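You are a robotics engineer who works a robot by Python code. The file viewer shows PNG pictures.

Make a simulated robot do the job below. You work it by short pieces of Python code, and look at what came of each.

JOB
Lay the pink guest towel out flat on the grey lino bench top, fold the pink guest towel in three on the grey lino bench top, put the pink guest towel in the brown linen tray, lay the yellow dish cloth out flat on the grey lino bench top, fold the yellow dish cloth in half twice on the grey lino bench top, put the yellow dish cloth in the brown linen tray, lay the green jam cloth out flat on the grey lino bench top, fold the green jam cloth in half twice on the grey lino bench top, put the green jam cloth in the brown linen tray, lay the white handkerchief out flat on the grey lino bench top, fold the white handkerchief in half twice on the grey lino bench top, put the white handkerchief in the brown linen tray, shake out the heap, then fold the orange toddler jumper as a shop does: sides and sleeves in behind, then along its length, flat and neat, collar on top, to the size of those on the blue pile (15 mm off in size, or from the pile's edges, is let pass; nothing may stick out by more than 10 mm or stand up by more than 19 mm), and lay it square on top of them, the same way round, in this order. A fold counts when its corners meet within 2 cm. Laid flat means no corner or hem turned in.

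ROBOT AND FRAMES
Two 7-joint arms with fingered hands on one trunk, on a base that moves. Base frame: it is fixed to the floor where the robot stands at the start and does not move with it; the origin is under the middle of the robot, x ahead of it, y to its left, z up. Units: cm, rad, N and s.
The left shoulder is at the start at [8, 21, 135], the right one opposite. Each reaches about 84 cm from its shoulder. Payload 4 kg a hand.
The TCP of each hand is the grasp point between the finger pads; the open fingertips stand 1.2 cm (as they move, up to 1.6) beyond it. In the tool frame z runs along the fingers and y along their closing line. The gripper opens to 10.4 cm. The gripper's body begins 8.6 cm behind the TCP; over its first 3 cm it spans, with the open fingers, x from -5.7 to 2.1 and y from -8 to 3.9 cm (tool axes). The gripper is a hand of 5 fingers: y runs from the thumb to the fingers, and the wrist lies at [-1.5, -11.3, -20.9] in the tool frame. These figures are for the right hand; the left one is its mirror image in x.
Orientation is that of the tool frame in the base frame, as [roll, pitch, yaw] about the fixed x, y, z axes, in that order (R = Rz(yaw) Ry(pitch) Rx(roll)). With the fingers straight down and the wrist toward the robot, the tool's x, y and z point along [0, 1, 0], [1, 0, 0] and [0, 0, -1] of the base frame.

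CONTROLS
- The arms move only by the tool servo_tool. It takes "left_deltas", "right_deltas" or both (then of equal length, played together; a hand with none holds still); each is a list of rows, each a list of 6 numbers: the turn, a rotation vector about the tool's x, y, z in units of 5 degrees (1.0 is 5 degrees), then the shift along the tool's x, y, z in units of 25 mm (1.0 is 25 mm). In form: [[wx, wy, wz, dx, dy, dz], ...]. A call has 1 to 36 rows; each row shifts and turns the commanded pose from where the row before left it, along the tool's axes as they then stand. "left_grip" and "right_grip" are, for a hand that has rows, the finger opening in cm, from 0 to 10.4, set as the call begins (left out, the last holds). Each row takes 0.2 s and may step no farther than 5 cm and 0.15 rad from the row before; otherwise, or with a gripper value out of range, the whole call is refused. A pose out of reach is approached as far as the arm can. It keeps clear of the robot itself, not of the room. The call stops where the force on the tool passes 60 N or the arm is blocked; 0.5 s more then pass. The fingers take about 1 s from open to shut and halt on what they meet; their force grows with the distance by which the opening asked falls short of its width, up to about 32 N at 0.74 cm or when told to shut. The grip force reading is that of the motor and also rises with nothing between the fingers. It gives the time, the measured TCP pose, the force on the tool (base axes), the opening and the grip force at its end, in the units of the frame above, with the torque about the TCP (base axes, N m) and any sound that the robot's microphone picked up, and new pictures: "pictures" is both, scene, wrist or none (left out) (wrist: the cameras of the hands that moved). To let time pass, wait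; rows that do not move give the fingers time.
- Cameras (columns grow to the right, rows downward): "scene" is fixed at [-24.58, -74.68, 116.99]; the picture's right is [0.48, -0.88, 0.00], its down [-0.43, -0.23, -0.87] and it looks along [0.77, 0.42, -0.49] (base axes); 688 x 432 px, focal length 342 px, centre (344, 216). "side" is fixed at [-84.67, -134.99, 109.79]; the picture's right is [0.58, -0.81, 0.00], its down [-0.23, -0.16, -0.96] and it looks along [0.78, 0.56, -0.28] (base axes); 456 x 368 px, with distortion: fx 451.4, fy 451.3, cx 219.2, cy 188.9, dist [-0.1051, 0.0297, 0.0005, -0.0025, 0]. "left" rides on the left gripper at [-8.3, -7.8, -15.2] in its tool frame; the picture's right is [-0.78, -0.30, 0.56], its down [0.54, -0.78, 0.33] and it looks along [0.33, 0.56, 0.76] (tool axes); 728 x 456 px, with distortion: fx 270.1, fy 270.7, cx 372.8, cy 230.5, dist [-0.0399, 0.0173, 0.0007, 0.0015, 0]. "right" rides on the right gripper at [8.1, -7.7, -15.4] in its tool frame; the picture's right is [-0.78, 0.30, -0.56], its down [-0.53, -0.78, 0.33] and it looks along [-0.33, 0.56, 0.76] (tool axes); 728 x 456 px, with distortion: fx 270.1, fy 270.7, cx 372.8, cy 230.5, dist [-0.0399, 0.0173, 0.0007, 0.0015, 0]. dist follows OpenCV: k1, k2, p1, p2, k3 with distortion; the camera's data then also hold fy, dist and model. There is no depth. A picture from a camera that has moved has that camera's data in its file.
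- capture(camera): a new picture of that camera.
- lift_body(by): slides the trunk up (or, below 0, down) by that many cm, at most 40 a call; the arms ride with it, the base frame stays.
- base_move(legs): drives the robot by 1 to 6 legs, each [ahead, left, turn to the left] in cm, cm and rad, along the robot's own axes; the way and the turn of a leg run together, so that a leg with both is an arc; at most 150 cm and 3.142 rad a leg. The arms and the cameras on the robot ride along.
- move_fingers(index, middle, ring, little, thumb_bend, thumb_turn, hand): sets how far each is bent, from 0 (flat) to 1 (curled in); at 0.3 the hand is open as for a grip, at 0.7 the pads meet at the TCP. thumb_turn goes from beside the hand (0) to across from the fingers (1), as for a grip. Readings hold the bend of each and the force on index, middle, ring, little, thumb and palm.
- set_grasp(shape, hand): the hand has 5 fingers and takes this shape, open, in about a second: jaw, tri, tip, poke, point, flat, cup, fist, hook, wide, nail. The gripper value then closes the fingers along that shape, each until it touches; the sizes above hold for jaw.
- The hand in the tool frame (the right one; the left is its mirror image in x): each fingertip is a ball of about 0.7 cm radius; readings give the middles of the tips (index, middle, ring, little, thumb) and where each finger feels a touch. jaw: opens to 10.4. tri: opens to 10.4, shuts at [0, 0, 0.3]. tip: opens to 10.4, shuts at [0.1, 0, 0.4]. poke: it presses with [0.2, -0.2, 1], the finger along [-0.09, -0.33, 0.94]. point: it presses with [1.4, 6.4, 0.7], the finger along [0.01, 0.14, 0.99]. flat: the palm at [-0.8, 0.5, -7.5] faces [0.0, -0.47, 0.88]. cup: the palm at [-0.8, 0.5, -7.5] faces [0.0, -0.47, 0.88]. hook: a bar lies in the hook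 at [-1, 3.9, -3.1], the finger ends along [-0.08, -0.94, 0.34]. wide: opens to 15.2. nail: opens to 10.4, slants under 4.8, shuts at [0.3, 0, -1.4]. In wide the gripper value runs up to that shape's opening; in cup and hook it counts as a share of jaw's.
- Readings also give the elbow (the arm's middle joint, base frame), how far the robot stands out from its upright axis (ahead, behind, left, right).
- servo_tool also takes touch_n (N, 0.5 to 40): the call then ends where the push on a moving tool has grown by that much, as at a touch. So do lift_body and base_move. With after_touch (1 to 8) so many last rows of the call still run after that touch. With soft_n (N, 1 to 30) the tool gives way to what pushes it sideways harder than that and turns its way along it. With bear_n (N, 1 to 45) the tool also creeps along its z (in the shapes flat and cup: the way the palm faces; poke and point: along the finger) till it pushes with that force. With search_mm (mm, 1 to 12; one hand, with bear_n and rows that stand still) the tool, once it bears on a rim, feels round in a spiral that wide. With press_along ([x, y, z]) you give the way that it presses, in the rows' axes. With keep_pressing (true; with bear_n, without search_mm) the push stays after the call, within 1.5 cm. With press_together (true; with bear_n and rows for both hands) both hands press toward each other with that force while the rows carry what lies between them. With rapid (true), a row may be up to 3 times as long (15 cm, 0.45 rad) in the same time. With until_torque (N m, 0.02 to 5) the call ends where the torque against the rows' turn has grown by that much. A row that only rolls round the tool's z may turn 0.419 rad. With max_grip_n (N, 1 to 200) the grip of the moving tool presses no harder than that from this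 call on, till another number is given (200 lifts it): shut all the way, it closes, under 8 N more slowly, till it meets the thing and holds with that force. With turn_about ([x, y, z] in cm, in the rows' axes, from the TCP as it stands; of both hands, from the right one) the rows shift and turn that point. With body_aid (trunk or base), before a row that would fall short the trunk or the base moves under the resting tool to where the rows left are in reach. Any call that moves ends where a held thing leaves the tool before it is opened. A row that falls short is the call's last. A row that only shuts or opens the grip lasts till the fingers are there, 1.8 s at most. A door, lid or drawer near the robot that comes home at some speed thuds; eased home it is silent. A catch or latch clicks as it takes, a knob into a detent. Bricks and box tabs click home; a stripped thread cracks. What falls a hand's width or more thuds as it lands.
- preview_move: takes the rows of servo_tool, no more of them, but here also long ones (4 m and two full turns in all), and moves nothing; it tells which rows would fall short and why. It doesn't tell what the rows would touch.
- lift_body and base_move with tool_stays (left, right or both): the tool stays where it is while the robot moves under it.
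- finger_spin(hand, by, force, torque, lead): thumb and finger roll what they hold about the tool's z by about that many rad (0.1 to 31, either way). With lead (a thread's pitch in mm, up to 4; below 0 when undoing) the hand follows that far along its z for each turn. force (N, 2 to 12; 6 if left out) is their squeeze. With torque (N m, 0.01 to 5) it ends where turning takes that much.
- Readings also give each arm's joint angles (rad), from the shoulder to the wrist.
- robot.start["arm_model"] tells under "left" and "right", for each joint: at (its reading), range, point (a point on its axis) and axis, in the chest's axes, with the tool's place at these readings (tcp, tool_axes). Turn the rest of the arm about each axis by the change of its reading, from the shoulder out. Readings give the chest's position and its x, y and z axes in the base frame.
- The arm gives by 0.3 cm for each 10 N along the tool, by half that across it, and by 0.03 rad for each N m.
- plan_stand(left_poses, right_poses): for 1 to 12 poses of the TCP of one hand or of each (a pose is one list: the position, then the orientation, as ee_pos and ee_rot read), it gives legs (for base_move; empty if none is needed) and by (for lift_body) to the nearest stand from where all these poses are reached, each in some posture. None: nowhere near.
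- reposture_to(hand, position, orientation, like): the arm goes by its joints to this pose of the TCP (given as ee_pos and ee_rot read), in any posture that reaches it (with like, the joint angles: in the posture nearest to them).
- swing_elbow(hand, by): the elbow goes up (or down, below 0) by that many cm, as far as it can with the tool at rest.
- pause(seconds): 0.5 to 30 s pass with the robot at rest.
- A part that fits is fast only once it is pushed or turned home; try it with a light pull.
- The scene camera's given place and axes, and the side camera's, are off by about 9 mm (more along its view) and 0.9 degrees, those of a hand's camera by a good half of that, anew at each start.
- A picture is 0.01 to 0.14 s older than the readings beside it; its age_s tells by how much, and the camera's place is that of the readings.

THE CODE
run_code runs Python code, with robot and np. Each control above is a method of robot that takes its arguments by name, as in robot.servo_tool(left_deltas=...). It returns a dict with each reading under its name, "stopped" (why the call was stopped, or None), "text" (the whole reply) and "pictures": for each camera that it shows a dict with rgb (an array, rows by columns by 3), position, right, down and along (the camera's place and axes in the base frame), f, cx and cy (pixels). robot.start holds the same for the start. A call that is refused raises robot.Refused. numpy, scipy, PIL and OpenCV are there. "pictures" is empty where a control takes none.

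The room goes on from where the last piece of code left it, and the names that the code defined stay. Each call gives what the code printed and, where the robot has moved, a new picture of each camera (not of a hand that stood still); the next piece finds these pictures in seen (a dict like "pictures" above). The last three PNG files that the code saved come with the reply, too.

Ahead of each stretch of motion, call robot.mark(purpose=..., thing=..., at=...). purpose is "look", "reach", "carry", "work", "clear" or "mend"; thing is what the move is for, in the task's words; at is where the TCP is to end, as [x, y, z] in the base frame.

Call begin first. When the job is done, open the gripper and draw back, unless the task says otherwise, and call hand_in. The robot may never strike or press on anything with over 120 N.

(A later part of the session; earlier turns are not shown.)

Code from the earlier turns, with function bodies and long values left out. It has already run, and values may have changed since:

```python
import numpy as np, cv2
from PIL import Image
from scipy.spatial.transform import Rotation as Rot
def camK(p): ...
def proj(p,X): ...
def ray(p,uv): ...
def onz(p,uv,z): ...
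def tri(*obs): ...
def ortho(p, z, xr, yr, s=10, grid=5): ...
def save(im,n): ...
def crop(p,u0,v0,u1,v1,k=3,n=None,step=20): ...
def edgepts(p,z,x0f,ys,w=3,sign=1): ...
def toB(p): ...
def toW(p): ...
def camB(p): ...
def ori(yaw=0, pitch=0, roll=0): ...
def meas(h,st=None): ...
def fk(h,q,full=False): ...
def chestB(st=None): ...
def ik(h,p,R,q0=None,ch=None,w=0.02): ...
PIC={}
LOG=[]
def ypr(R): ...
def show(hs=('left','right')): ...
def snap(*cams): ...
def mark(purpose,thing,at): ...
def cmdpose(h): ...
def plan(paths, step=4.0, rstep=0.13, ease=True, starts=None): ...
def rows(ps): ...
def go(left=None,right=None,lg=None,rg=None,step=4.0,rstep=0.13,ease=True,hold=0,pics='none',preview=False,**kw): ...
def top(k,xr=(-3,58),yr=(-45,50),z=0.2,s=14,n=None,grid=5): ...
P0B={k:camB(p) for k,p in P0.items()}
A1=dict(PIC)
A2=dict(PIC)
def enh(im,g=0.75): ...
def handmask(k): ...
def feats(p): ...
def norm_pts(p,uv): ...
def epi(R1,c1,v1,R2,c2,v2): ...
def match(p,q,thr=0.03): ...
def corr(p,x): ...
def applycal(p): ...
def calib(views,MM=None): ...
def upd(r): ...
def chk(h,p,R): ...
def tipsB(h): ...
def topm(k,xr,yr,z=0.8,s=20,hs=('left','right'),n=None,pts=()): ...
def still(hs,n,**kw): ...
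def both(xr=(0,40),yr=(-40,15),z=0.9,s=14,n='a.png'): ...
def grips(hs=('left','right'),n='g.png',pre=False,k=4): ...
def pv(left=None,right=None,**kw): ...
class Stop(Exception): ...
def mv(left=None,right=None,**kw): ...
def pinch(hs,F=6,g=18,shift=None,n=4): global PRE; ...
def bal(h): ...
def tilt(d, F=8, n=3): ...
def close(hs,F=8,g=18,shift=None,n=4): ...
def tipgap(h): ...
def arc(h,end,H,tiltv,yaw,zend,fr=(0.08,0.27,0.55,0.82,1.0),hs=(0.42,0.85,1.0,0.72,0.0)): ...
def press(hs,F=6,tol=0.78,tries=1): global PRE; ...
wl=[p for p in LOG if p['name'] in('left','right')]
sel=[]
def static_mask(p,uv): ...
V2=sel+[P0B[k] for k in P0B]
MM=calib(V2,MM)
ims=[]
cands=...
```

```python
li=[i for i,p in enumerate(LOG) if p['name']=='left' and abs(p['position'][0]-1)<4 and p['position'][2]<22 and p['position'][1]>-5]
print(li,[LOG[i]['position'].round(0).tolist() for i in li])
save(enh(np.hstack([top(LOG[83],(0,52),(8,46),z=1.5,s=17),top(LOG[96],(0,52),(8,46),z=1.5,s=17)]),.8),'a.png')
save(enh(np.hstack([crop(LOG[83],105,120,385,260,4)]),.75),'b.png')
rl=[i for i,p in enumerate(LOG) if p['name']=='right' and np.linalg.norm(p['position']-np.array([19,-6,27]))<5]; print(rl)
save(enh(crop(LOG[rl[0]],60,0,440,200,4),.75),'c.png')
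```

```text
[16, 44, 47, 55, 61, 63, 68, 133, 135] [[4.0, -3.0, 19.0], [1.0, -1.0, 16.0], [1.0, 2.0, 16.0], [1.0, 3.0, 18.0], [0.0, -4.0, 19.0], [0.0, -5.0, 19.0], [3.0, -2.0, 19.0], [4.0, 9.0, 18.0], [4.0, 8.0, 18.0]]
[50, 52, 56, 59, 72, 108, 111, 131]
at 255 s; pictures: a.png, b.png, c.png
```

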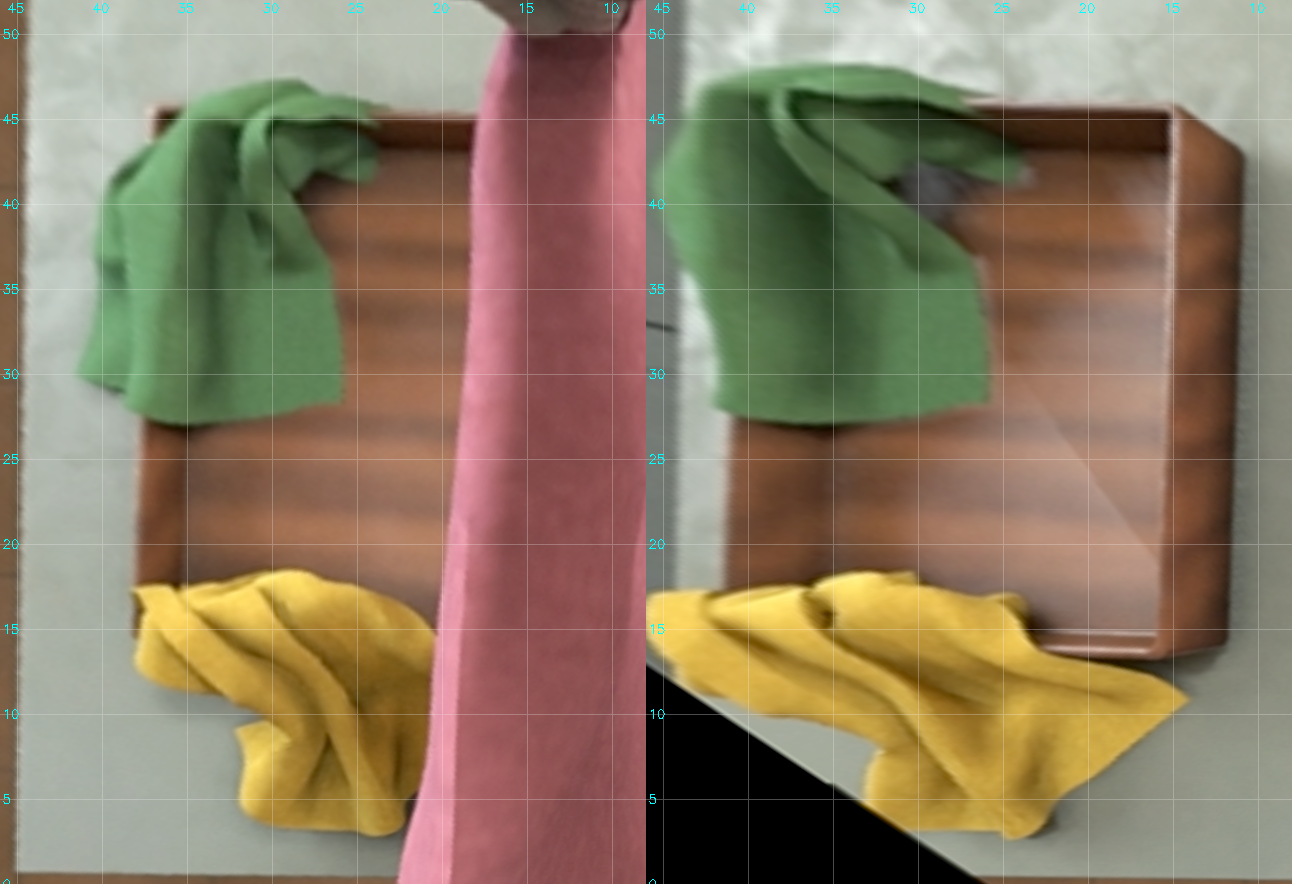

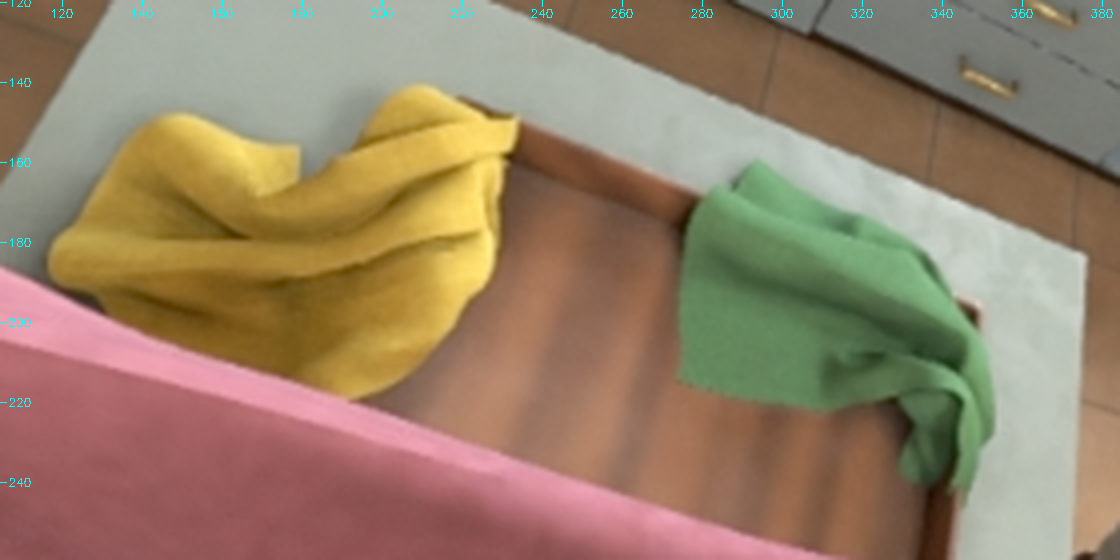

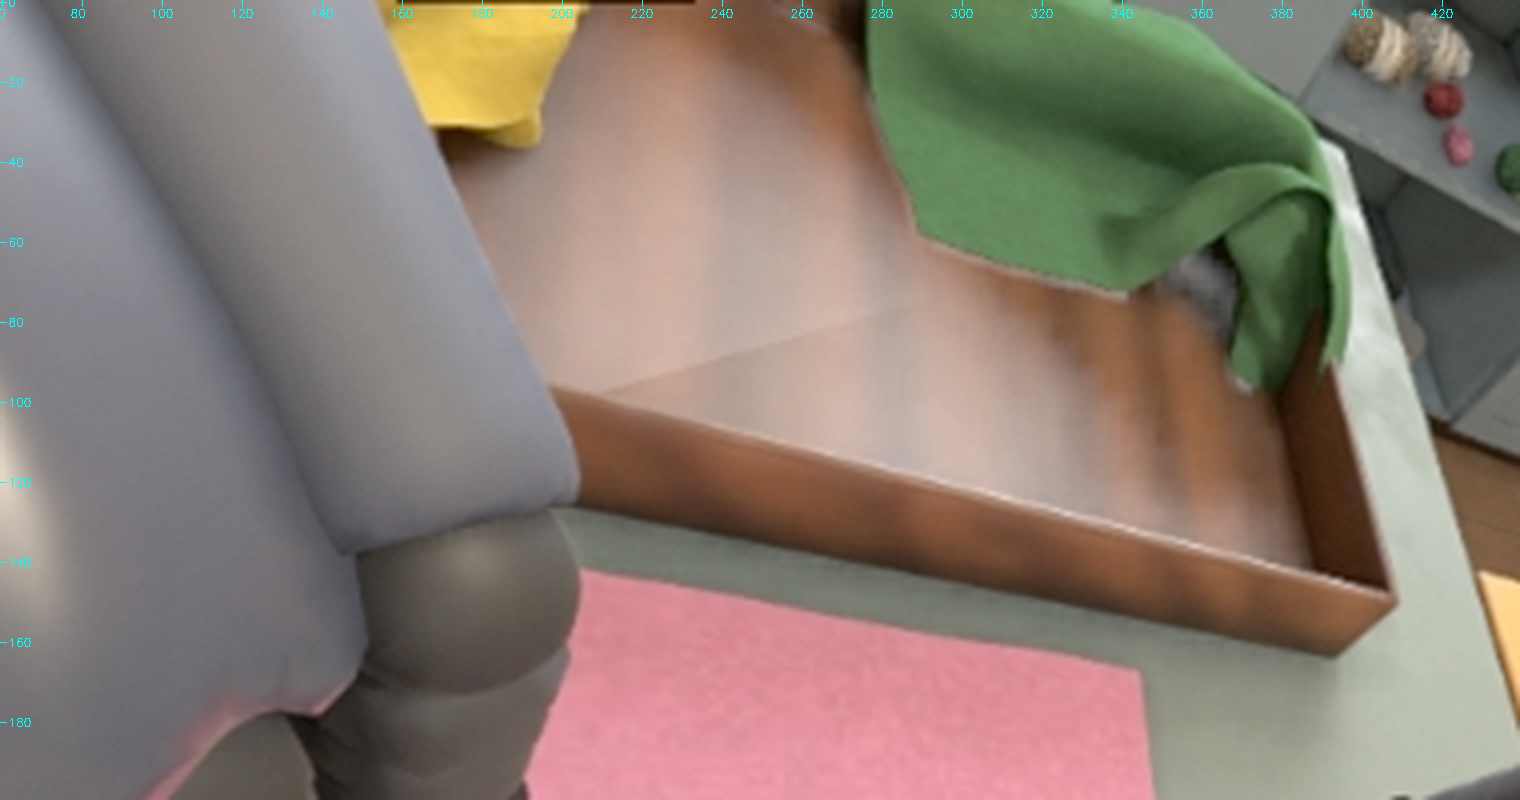

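```python
upd(robot.pause(seconds=1.0))
mark('reach','pink guest towel',[21.3,-16,3.3])
mv(right=[([18,-33,16],ori(35))],left=[([19,-16,10],ori(-80,1)),([21.3,-16,6.5],ori(-86,1)),([21.3,-16,3.6],ori(-86,1))],lg=6.3,rg=4,step=3)
press(['left'],F=8)
close(['left'],F=8,g=14,n=7)
mark('carry','pink guest towel',[28.8,20.3,4])
p,R=meas('left'); mv(left=[(p+[0,0,3],R),(p+[0.5,2,9.5],R)],step=2); print(tipgap('left'))
snap('left','right','scene'); save(enh(crop(PIC['scene'],280,80,420,170,8),.8),'b.png')
```

```text
bal {'left': (6.5, 0.17, 0.39)}
left pressed [ 21.33 -16.07   3.13] [-85.6, 1.0, -0.1]
left mid ([5.33, 5.42], (9.1, -0.35, 0.32)) dt 1.9 now [ 21.42 -16.35   3.01] tipgap [3.73, 3.92] gap 1.6 F [-0.3, -2.3, 8.7]
[2.38, 2.48]
at 266 s; pictures: scene, right, left, side, b.png
```

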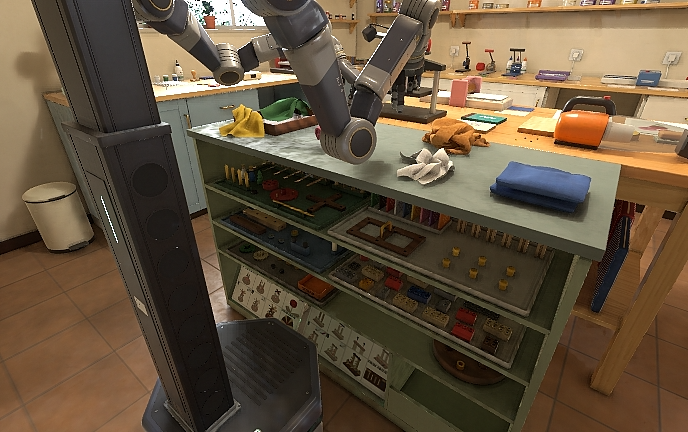

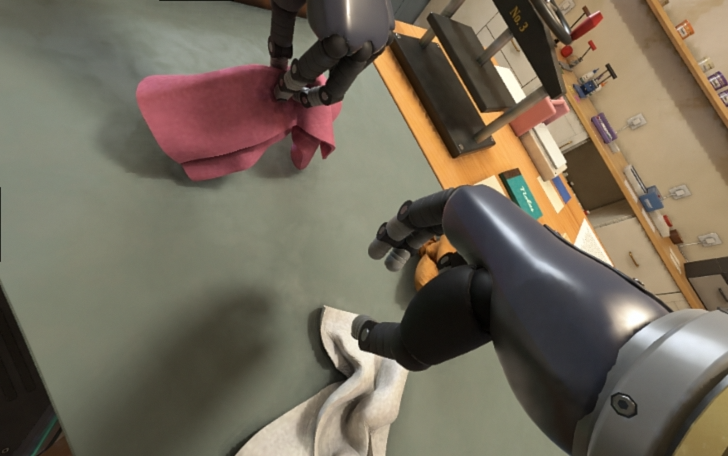

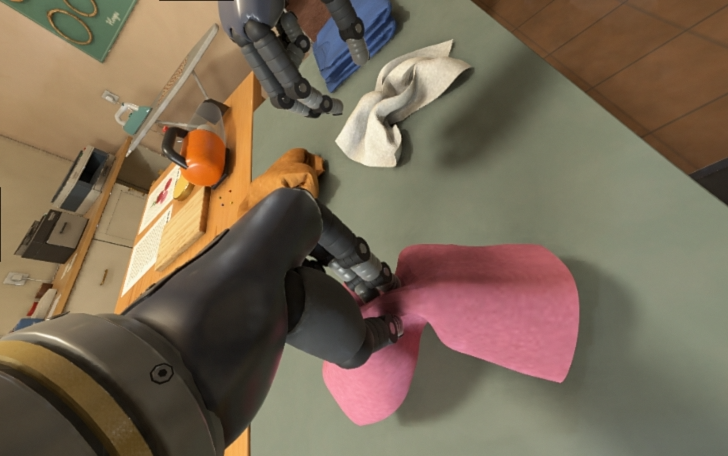

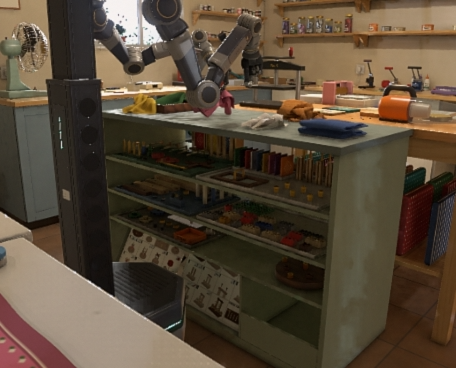

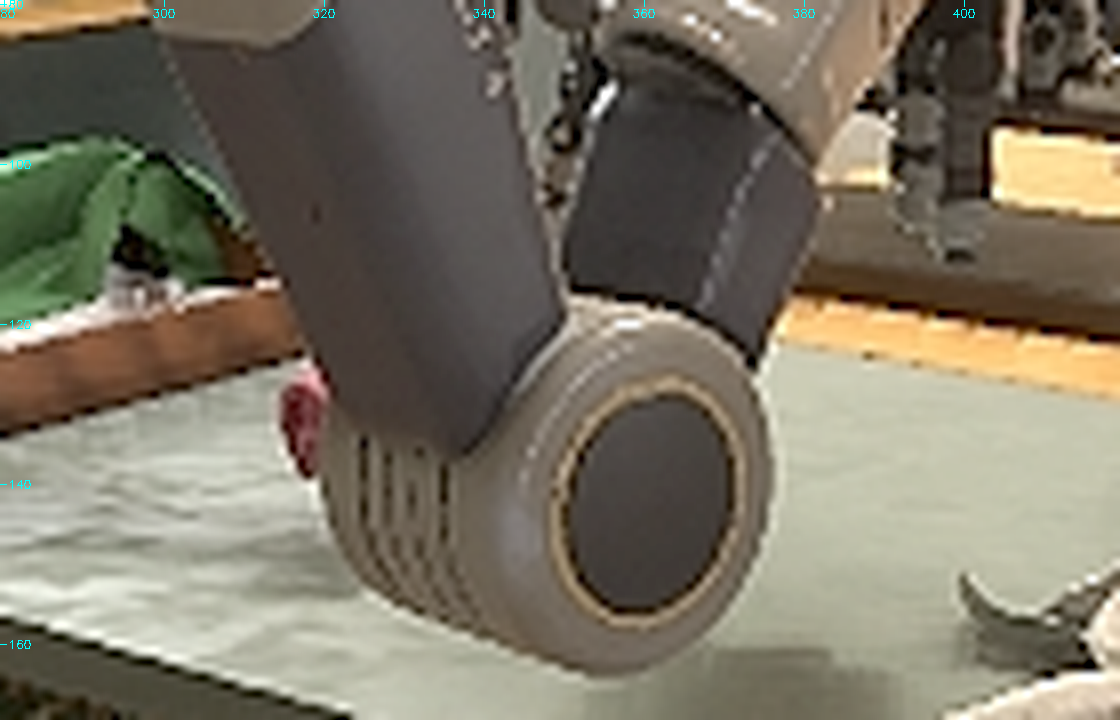

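```python
snap('side'); show()
save(enh(crop(PIC['side'],170,70,270,130,12,step=10),.7),'a.png'); save(enh(crop(PIC['right'],120,30,360,200,5),.7),'b.png'); save(enh(crop(PIC['left'],300,220,600,440,4),.7),'c.png')
print(tri((PIC['left'],(563,381)),(PIC['right'],(137,88))), tri((PIC['left'],(540,246)),(PIC['right'],(180,163))))
```

```text
left p [ 21.81 -14.13  12.49] ypr [-85.7   0.9  -0.2] F [-0.6  0.  -0.3] gap 0.36 gf 13.8 ff [0.0, 0.0, 0.1, 0.1, 0.1, 0.0] elb [ 2. 18. 24.]
right p [ 18.   -32.86  15.81] ypr [34.9 -0.   0.1] F [0.  0.4 0.9] gap 3.92 gf 0.0 ff [0.0, 0.0, 0.0, 0.0, 0.1, 0.0] elb [ -9. -36.  13.]
(array([13.73511878, -5.16682189,  2.16464017]), [1.24, 1.24]) (array([ 12.02536436, -14.67451617,   3.8621931 ]), [0.69, 0.69])
at 266 s; pictures: a.png, b.png, c.png
```

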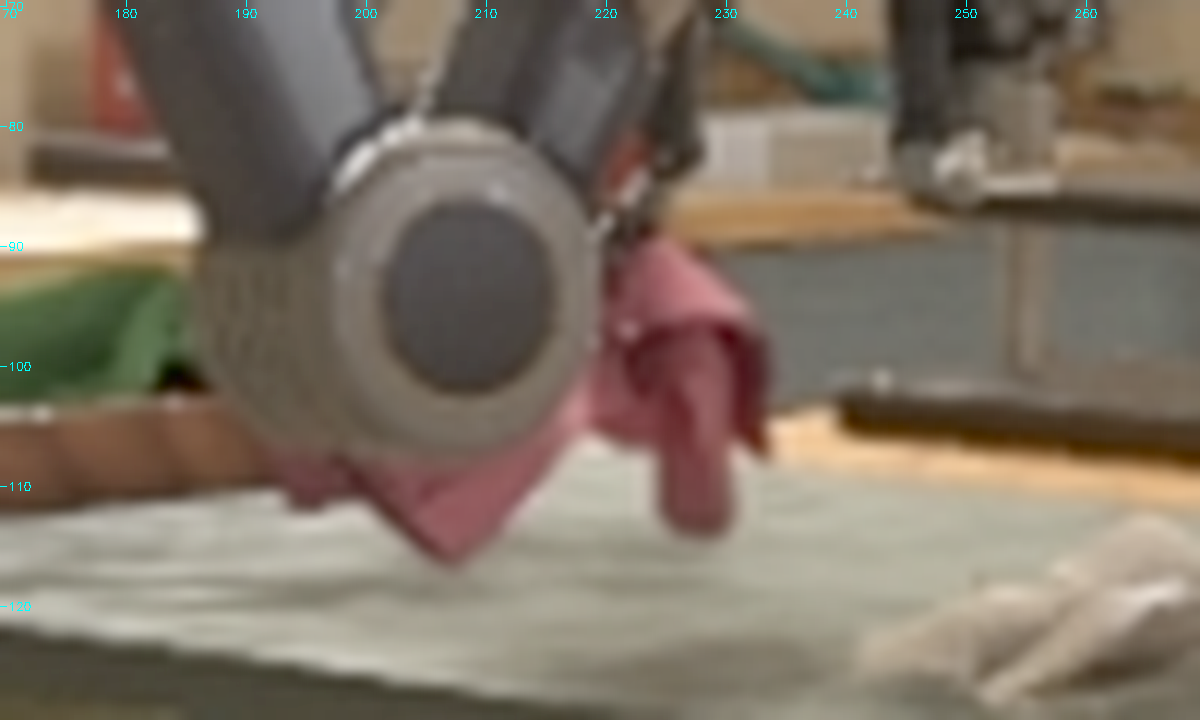

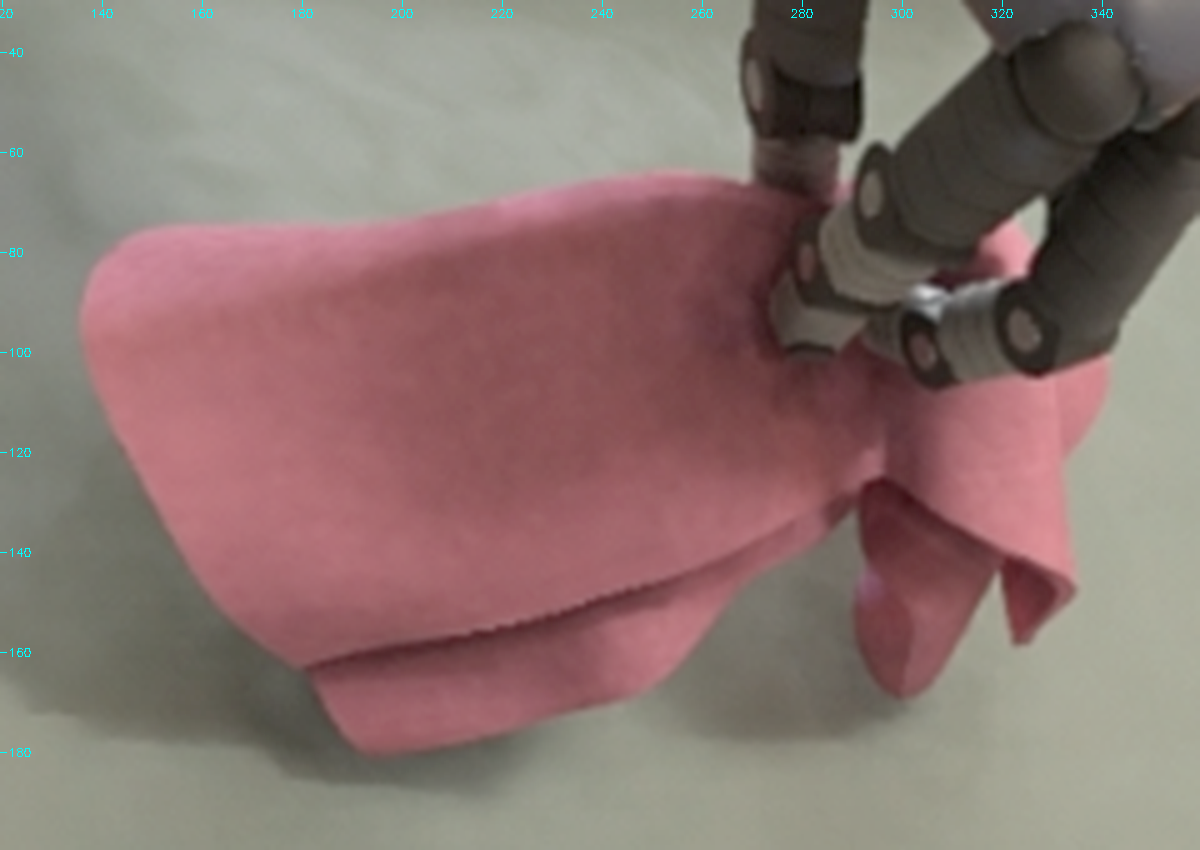

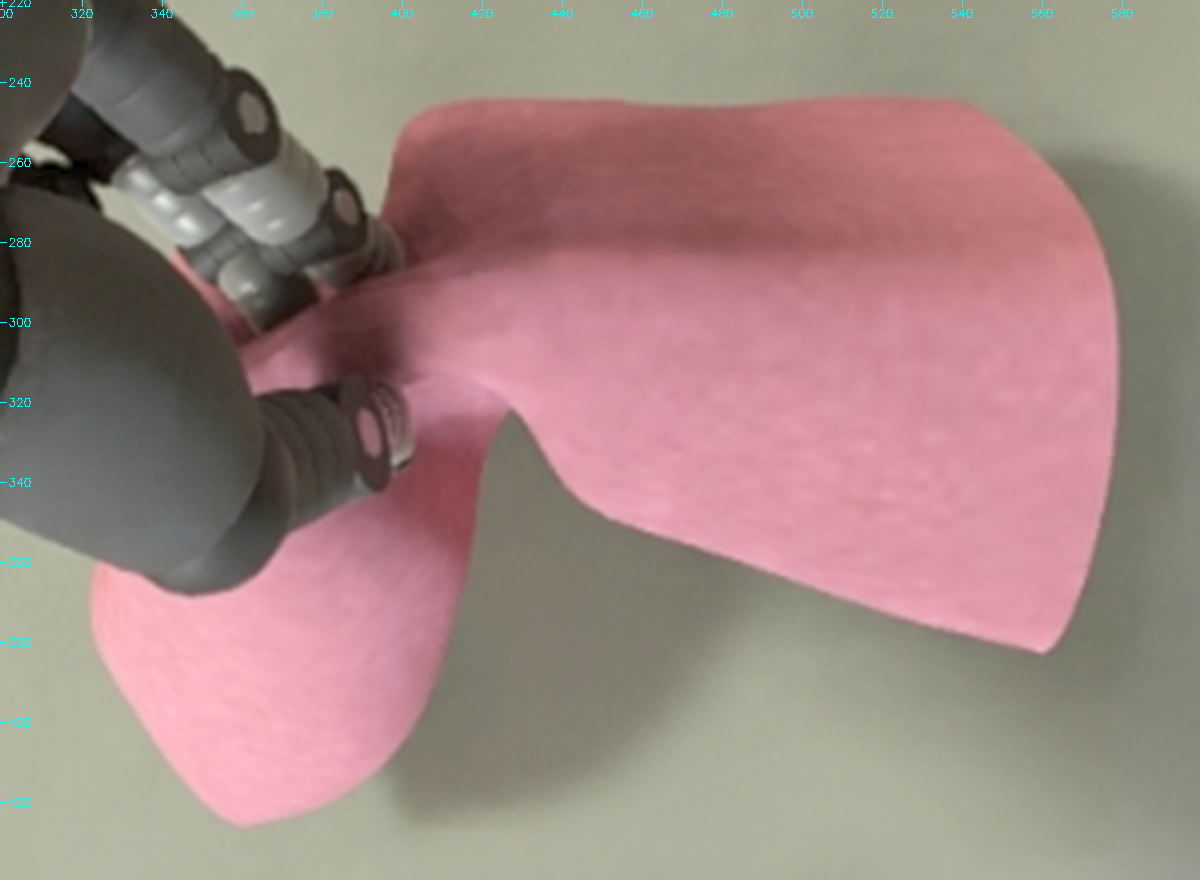

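```python
mark('mend','pink guest towel',[21,-12,3.3])
def rollx(R,deg): return Rot.from_euler('y',deg,degrees=True).as_matrix()@R
R=ori(-86,1)
mv(left=[([25,-13,13.8],rollx(R,-6)),([30.5,-12,13.3],rollx(R,-14)),([30,-12,11],rollx(R,-14)),([26,-12,9.8],rollx(R,-10)),([22.5,-12,6.8],rollx(R,-4)),([21,-12,4.2],R)],step=1.6); show(['left'])
snap('left','right','scene'); both((0,40),(-28,4),z=1.5,s=20)
```

```text
left p [ 21.16 -12.     4.24] ypr [-86.    0.8   0.5] F [1.4 1.3 3.8] gap 0.36 gf 14.3 ff [0.0, 0.0, 0.0, 0.0, 0.0, 0.1] elb [-1. 19. 20.]
at 270 s; pictures: scene, left, side, a.png
```

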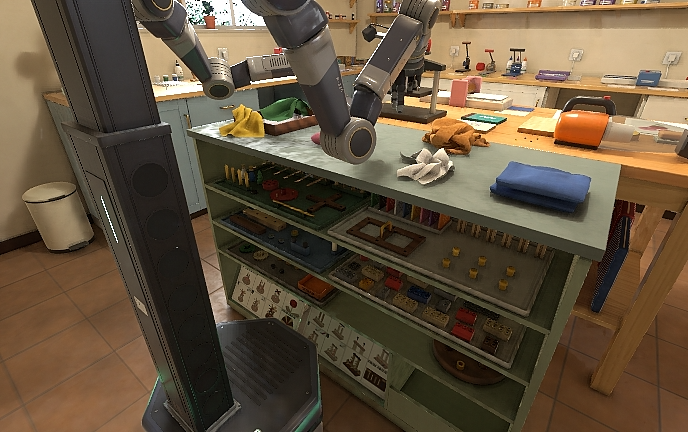

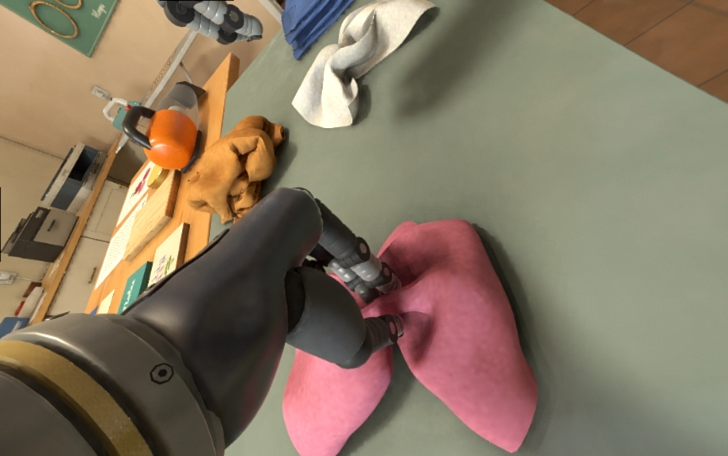

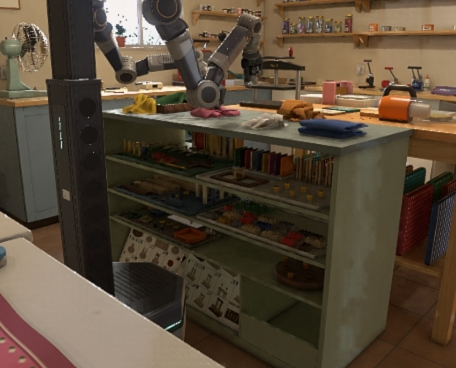

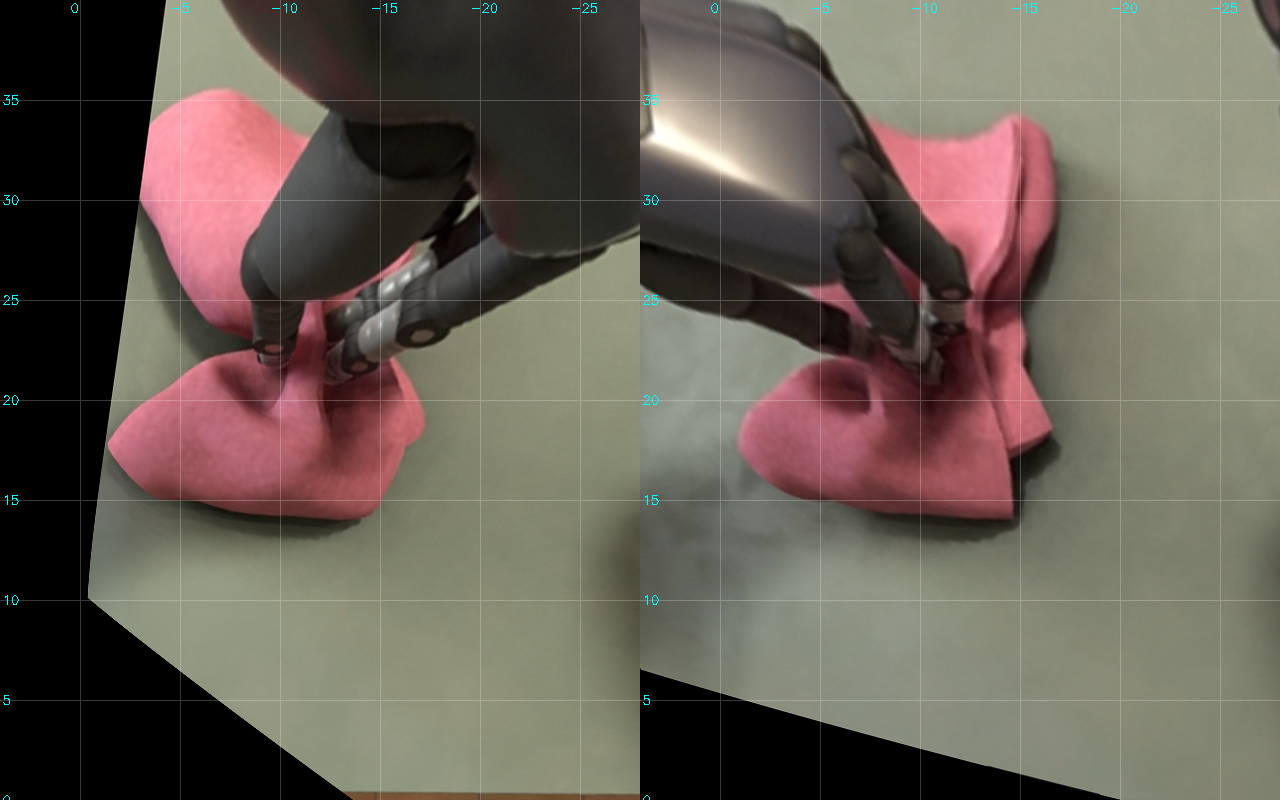

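```python
mark('mend','pink guest towel',[14,-2,13])
still(['left'],5,left_grip=6,bear_n=3)
mv(left=[([21.1,-12,8],None),([15,-2,13],ori(-55))],step=3)
snap('left','right','scene'); both((0,40),(-28,4),z=1.5,s=20)
```

```text
at 274 s; pictures: scene, left, side, a.png
```

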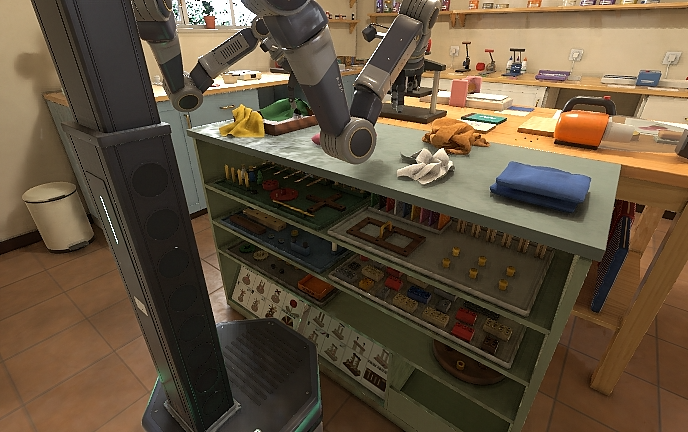

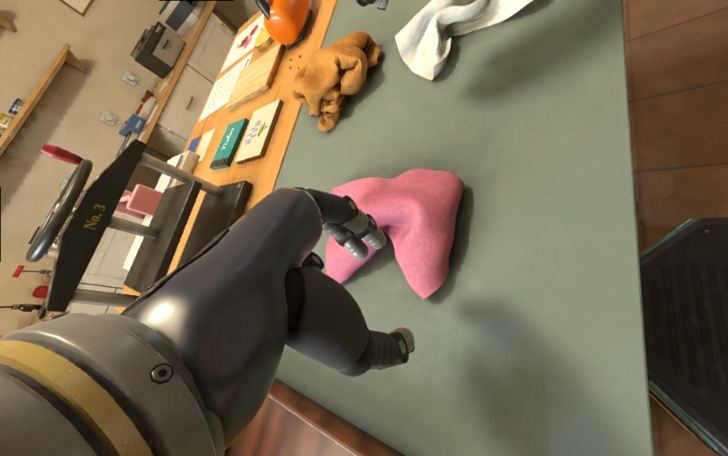

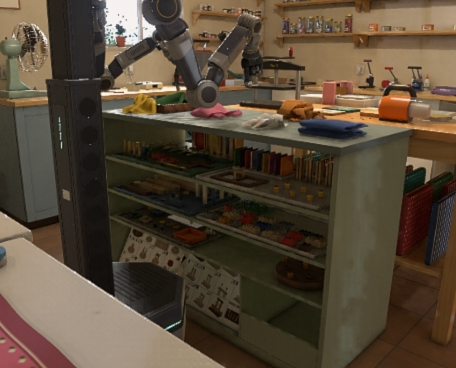

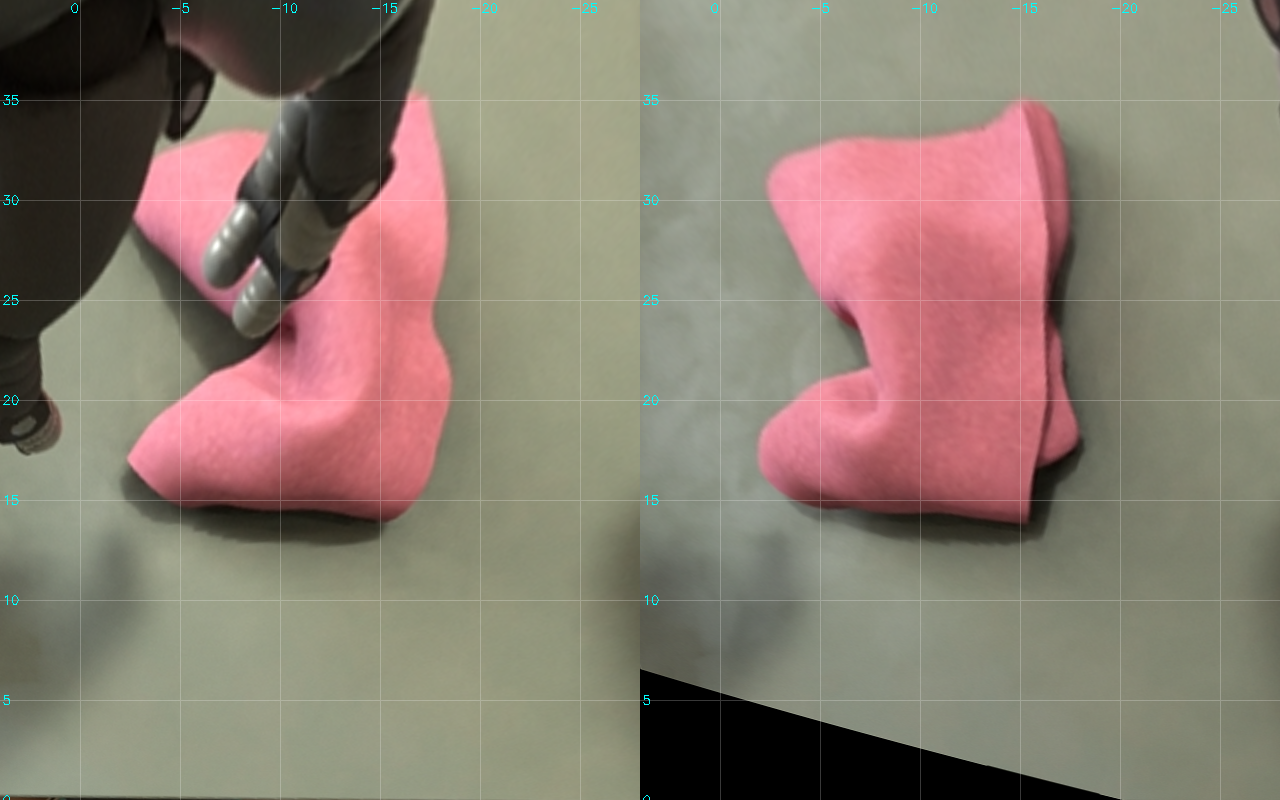

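```python
snap('side')
def box(p,X,w=70,h=55):
    u,v=proj(p,np.array(X,float)).round().astype(int); H,W=p['rgb'].shape[:2]
    u0=int(np.clip(u-w,0,W-2*w)); v0=int(np.clip(v-h,0,H-2*h)); return u0,v0,u0+2*w,v0+2*h
def zoom(ps,X,w=70,h=55,k=5,n='a.png',g=.7):
    save(enh(np.hstack([crop(p,*box(p,X,w,h),k,step=10 if k>=5 else 20) for p in ps]),g),n)
zoom([PIC['right']],[24,-12,2],110,80,6,'a.png'); zoom([PIC['left']],[20,-12,2],90,80,6,'b.png'); zoom([PIC['side']],[24,-12,2],45,22,14,'c.png')
```

```text
at 274 s; pictures: a.png, b.png, c.png
```

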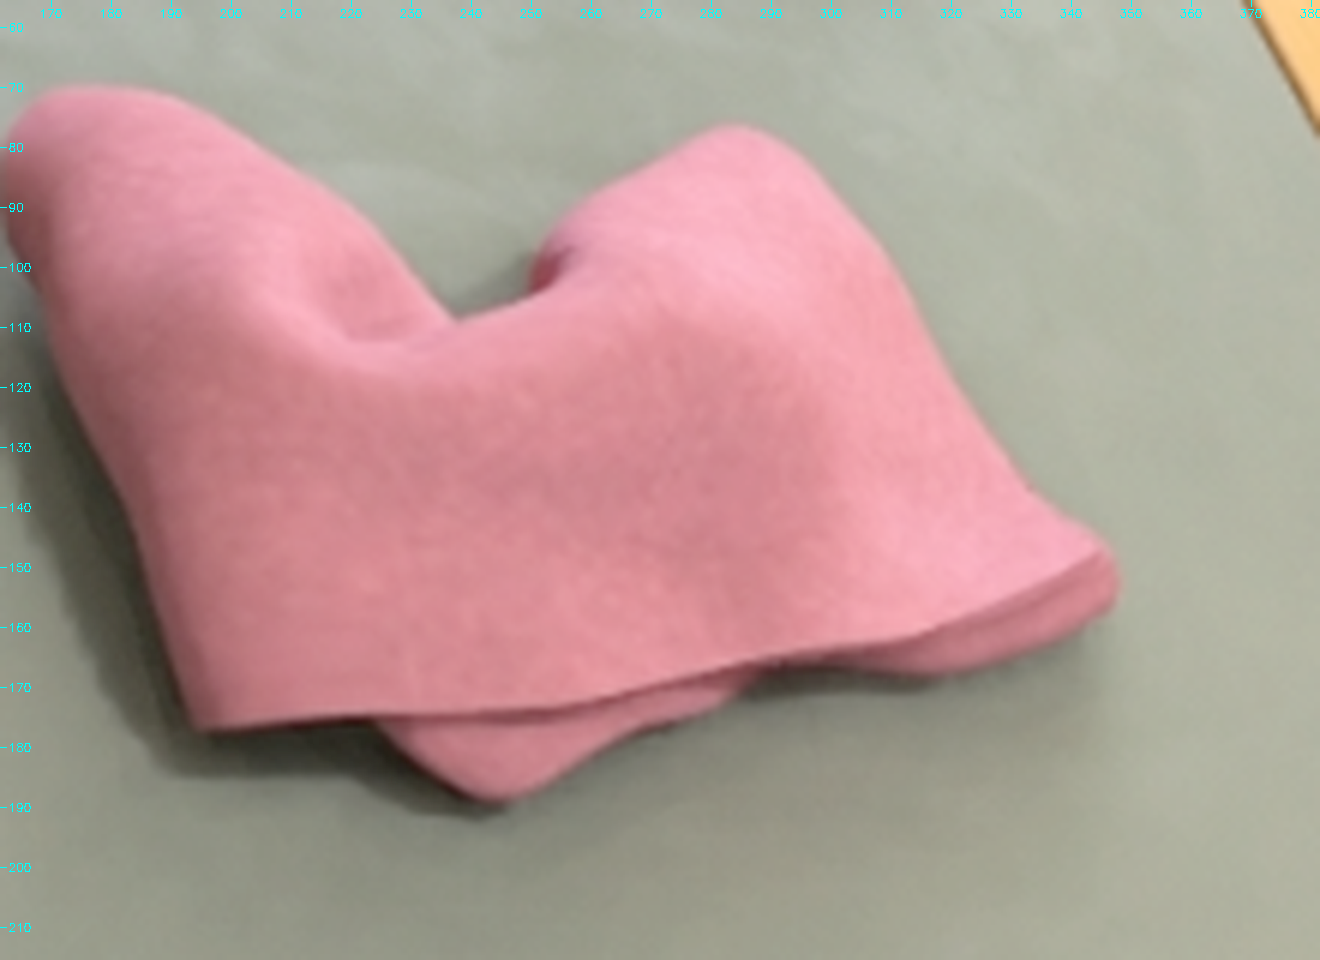

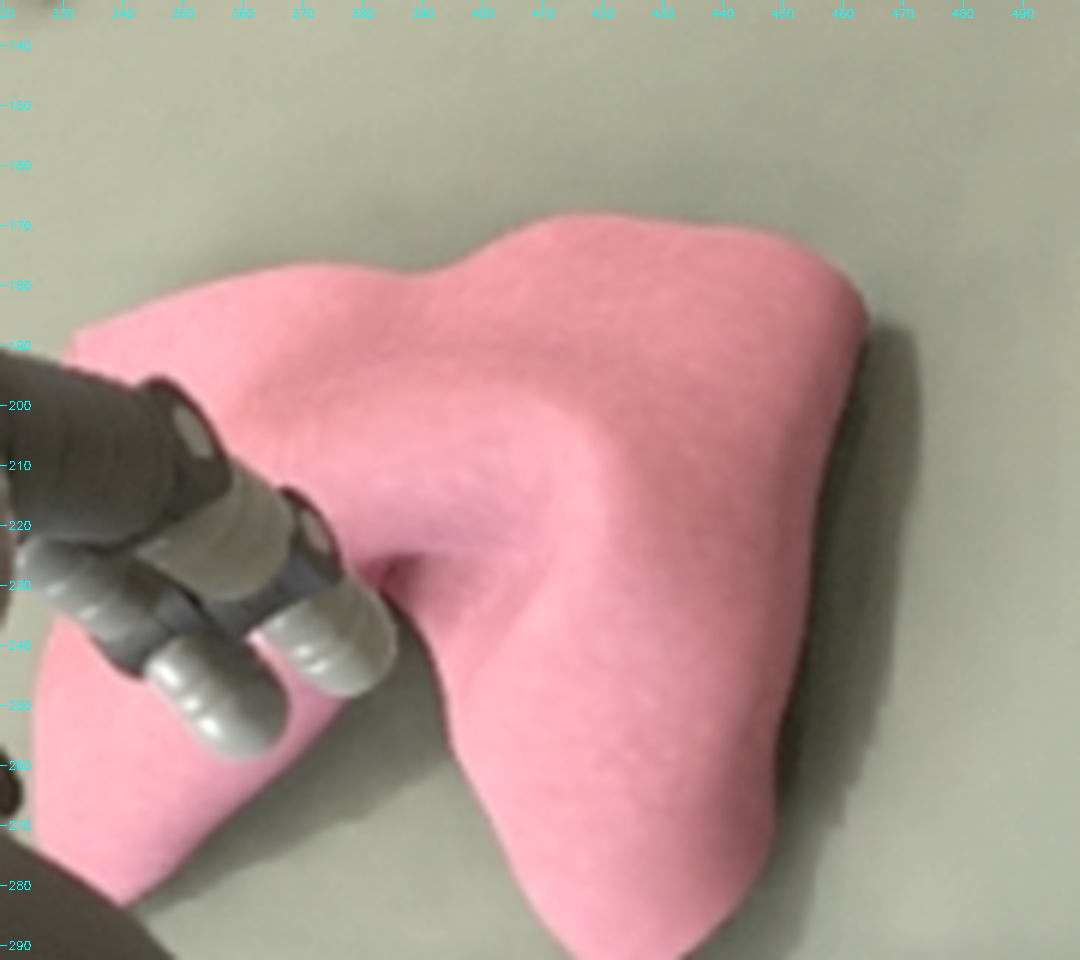

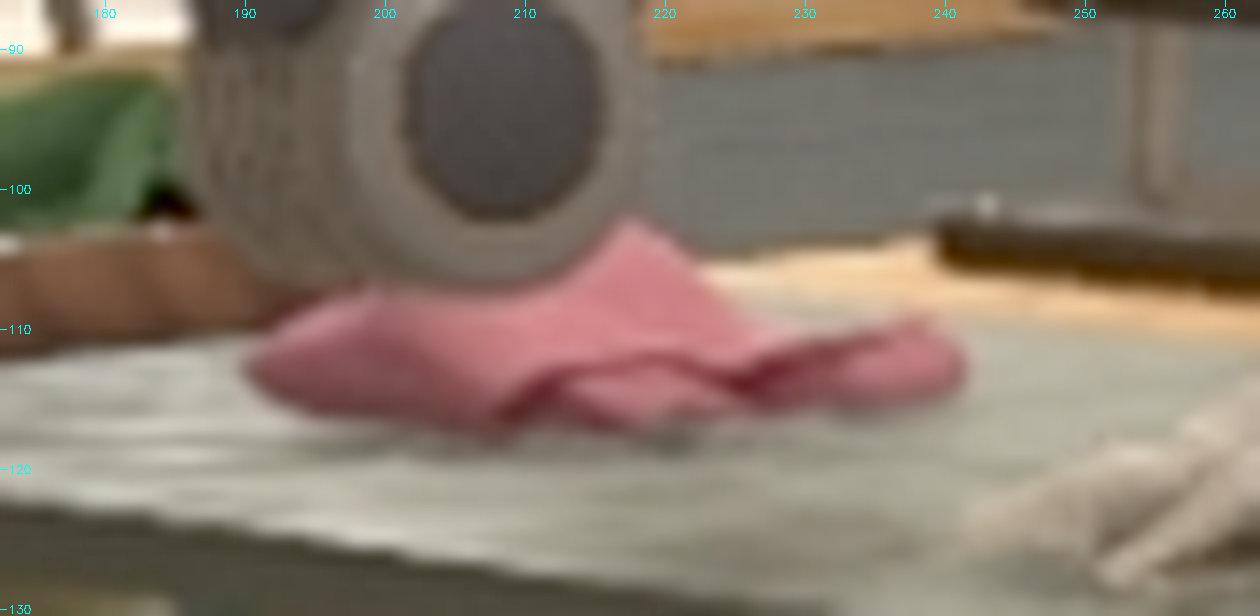

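```python
snap('scene','side','left','right')
show(['left','right'])
```

```text
left p [15.19 -1.94 12.93] ypr [-55.2   0.4  -0.2] F [ 0.3 -0.7  0. ] gap 5.96 gf 0.1 ff [0.0, 0.1, 0.0, 0.0, 0.0, 0.0] elb [-9. 25. 17.]
right p [ 18.02 -32.84  15.82] ypr [34.9 -0.   0.1] F [ 0.2  0.6 -0.2] gap 3.92 gf 0.1 ff [0.1, 0.1, 0.0, 0.0, 0.0, 0.0] elb [ -9. -36.  14.]
at 274 s; pictures: none, as the robot has not moved
```

```python
save(np.hstack([PIC['left']['rgb'],PIC['right']['rgb']]),'a.png')
save(np.array(Image.fromarray(PIC['scene']['rgb']).resize((1376,864),Image.LANCZOS)),'b.png')
both((5,42),(-25,8),z=2.5,s=18,n='c.png')
```

```text
at 274 s; pictures: a.png, b.png, c.png
```

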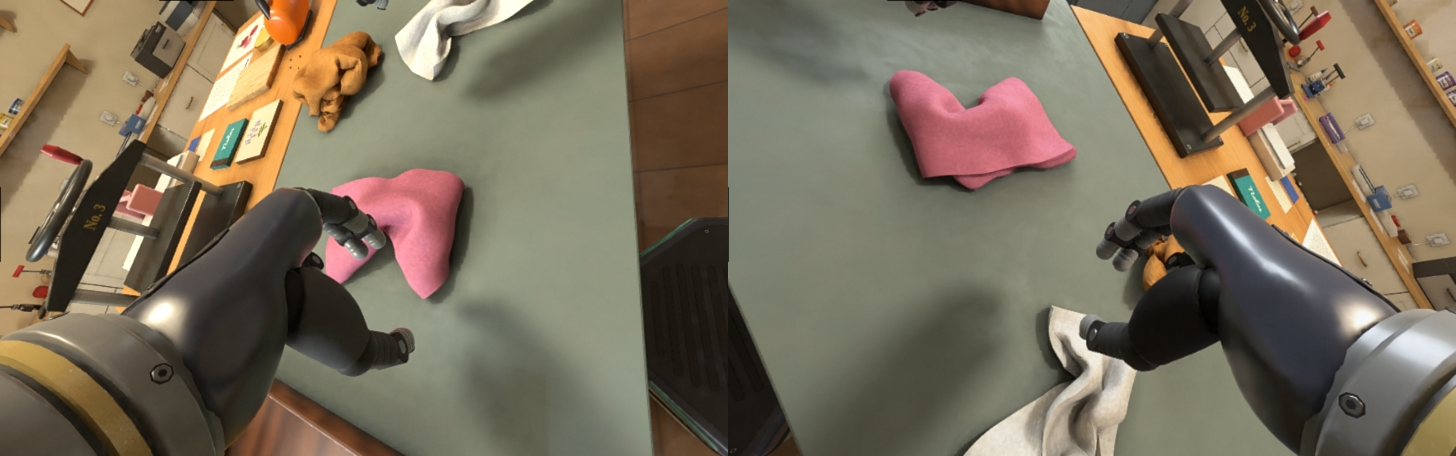

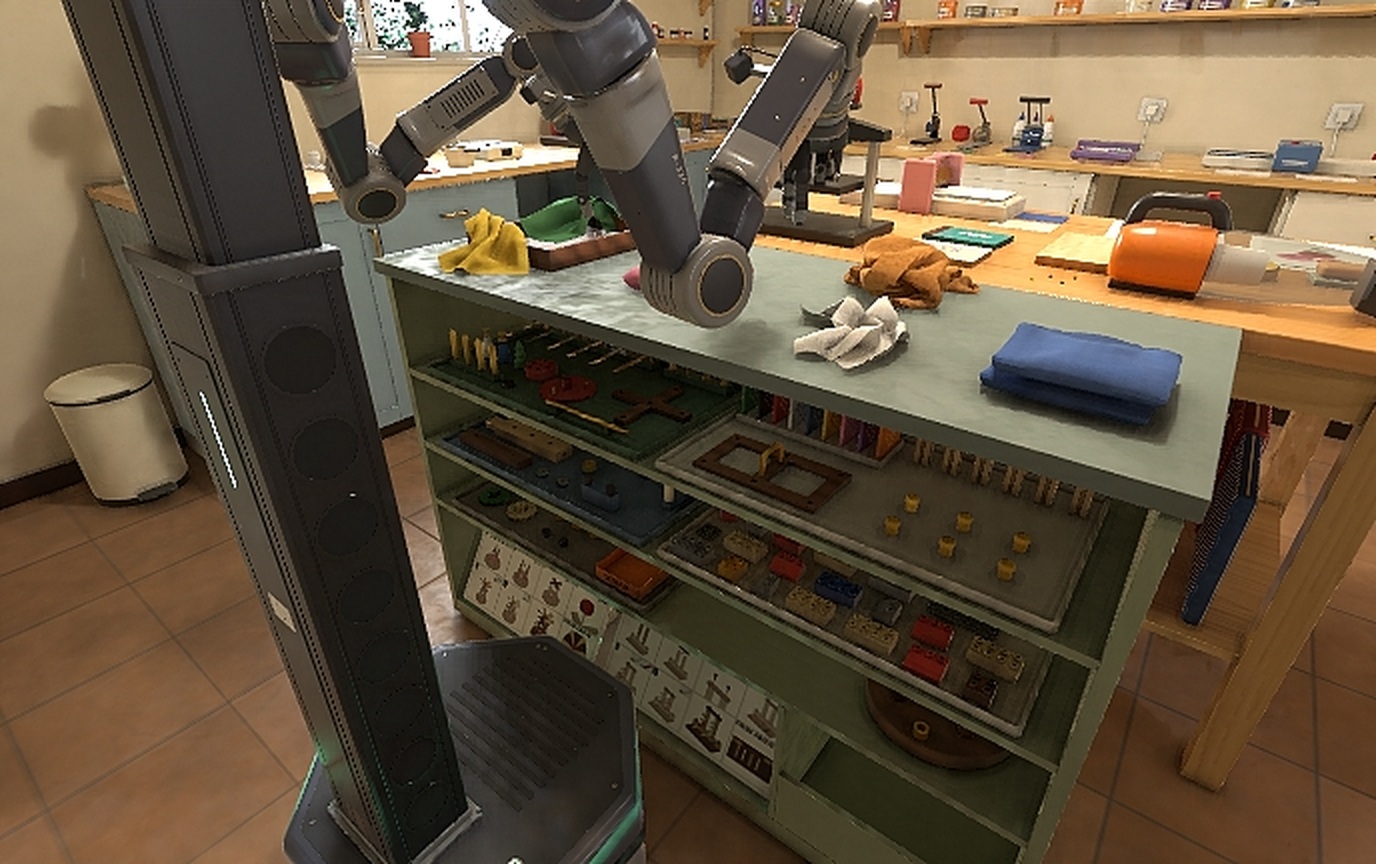

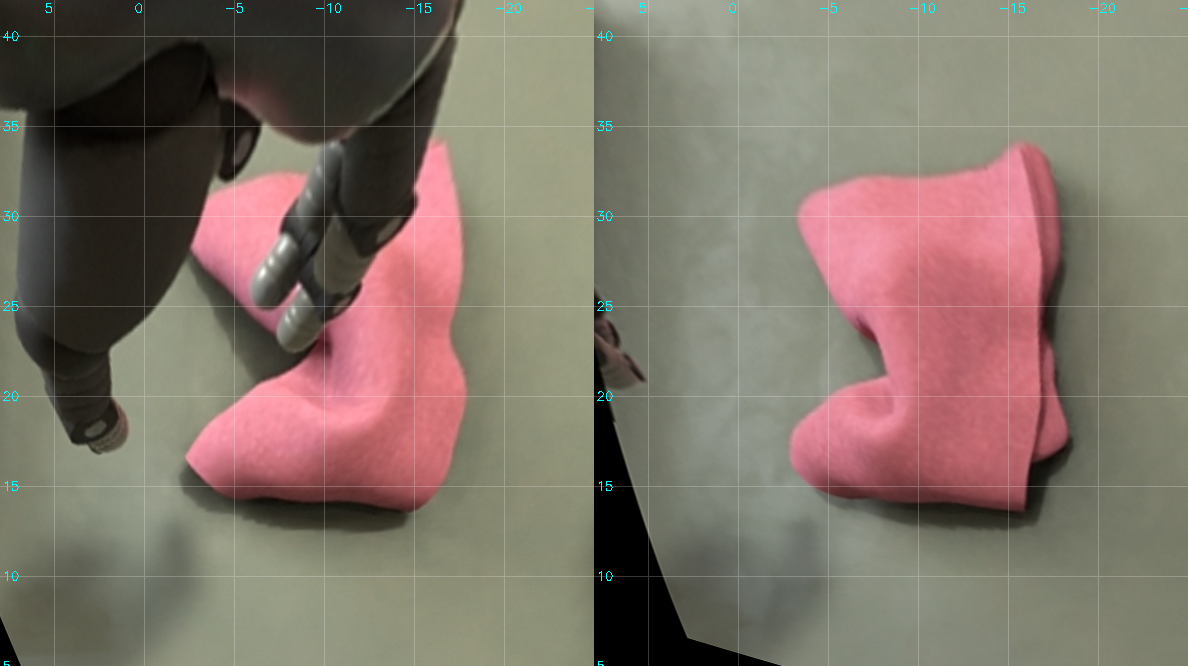

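```python
save(enh(crop(PIC['right'],150,55,370,205,6,step=10),.8),'a.png')
save(enh(crop(PIC['left'],300,150,480,310,6,step=10),.8),'b.png')
save(enh(crop(PIC['side'],170,85,270,135,12,step=10),.8),'c.png')
print(chestB()[0])
```

```text
[-29.89066561 -10.58321005  40.3       ]
at 274 s; pictures: a.png, b.png, c.png
```

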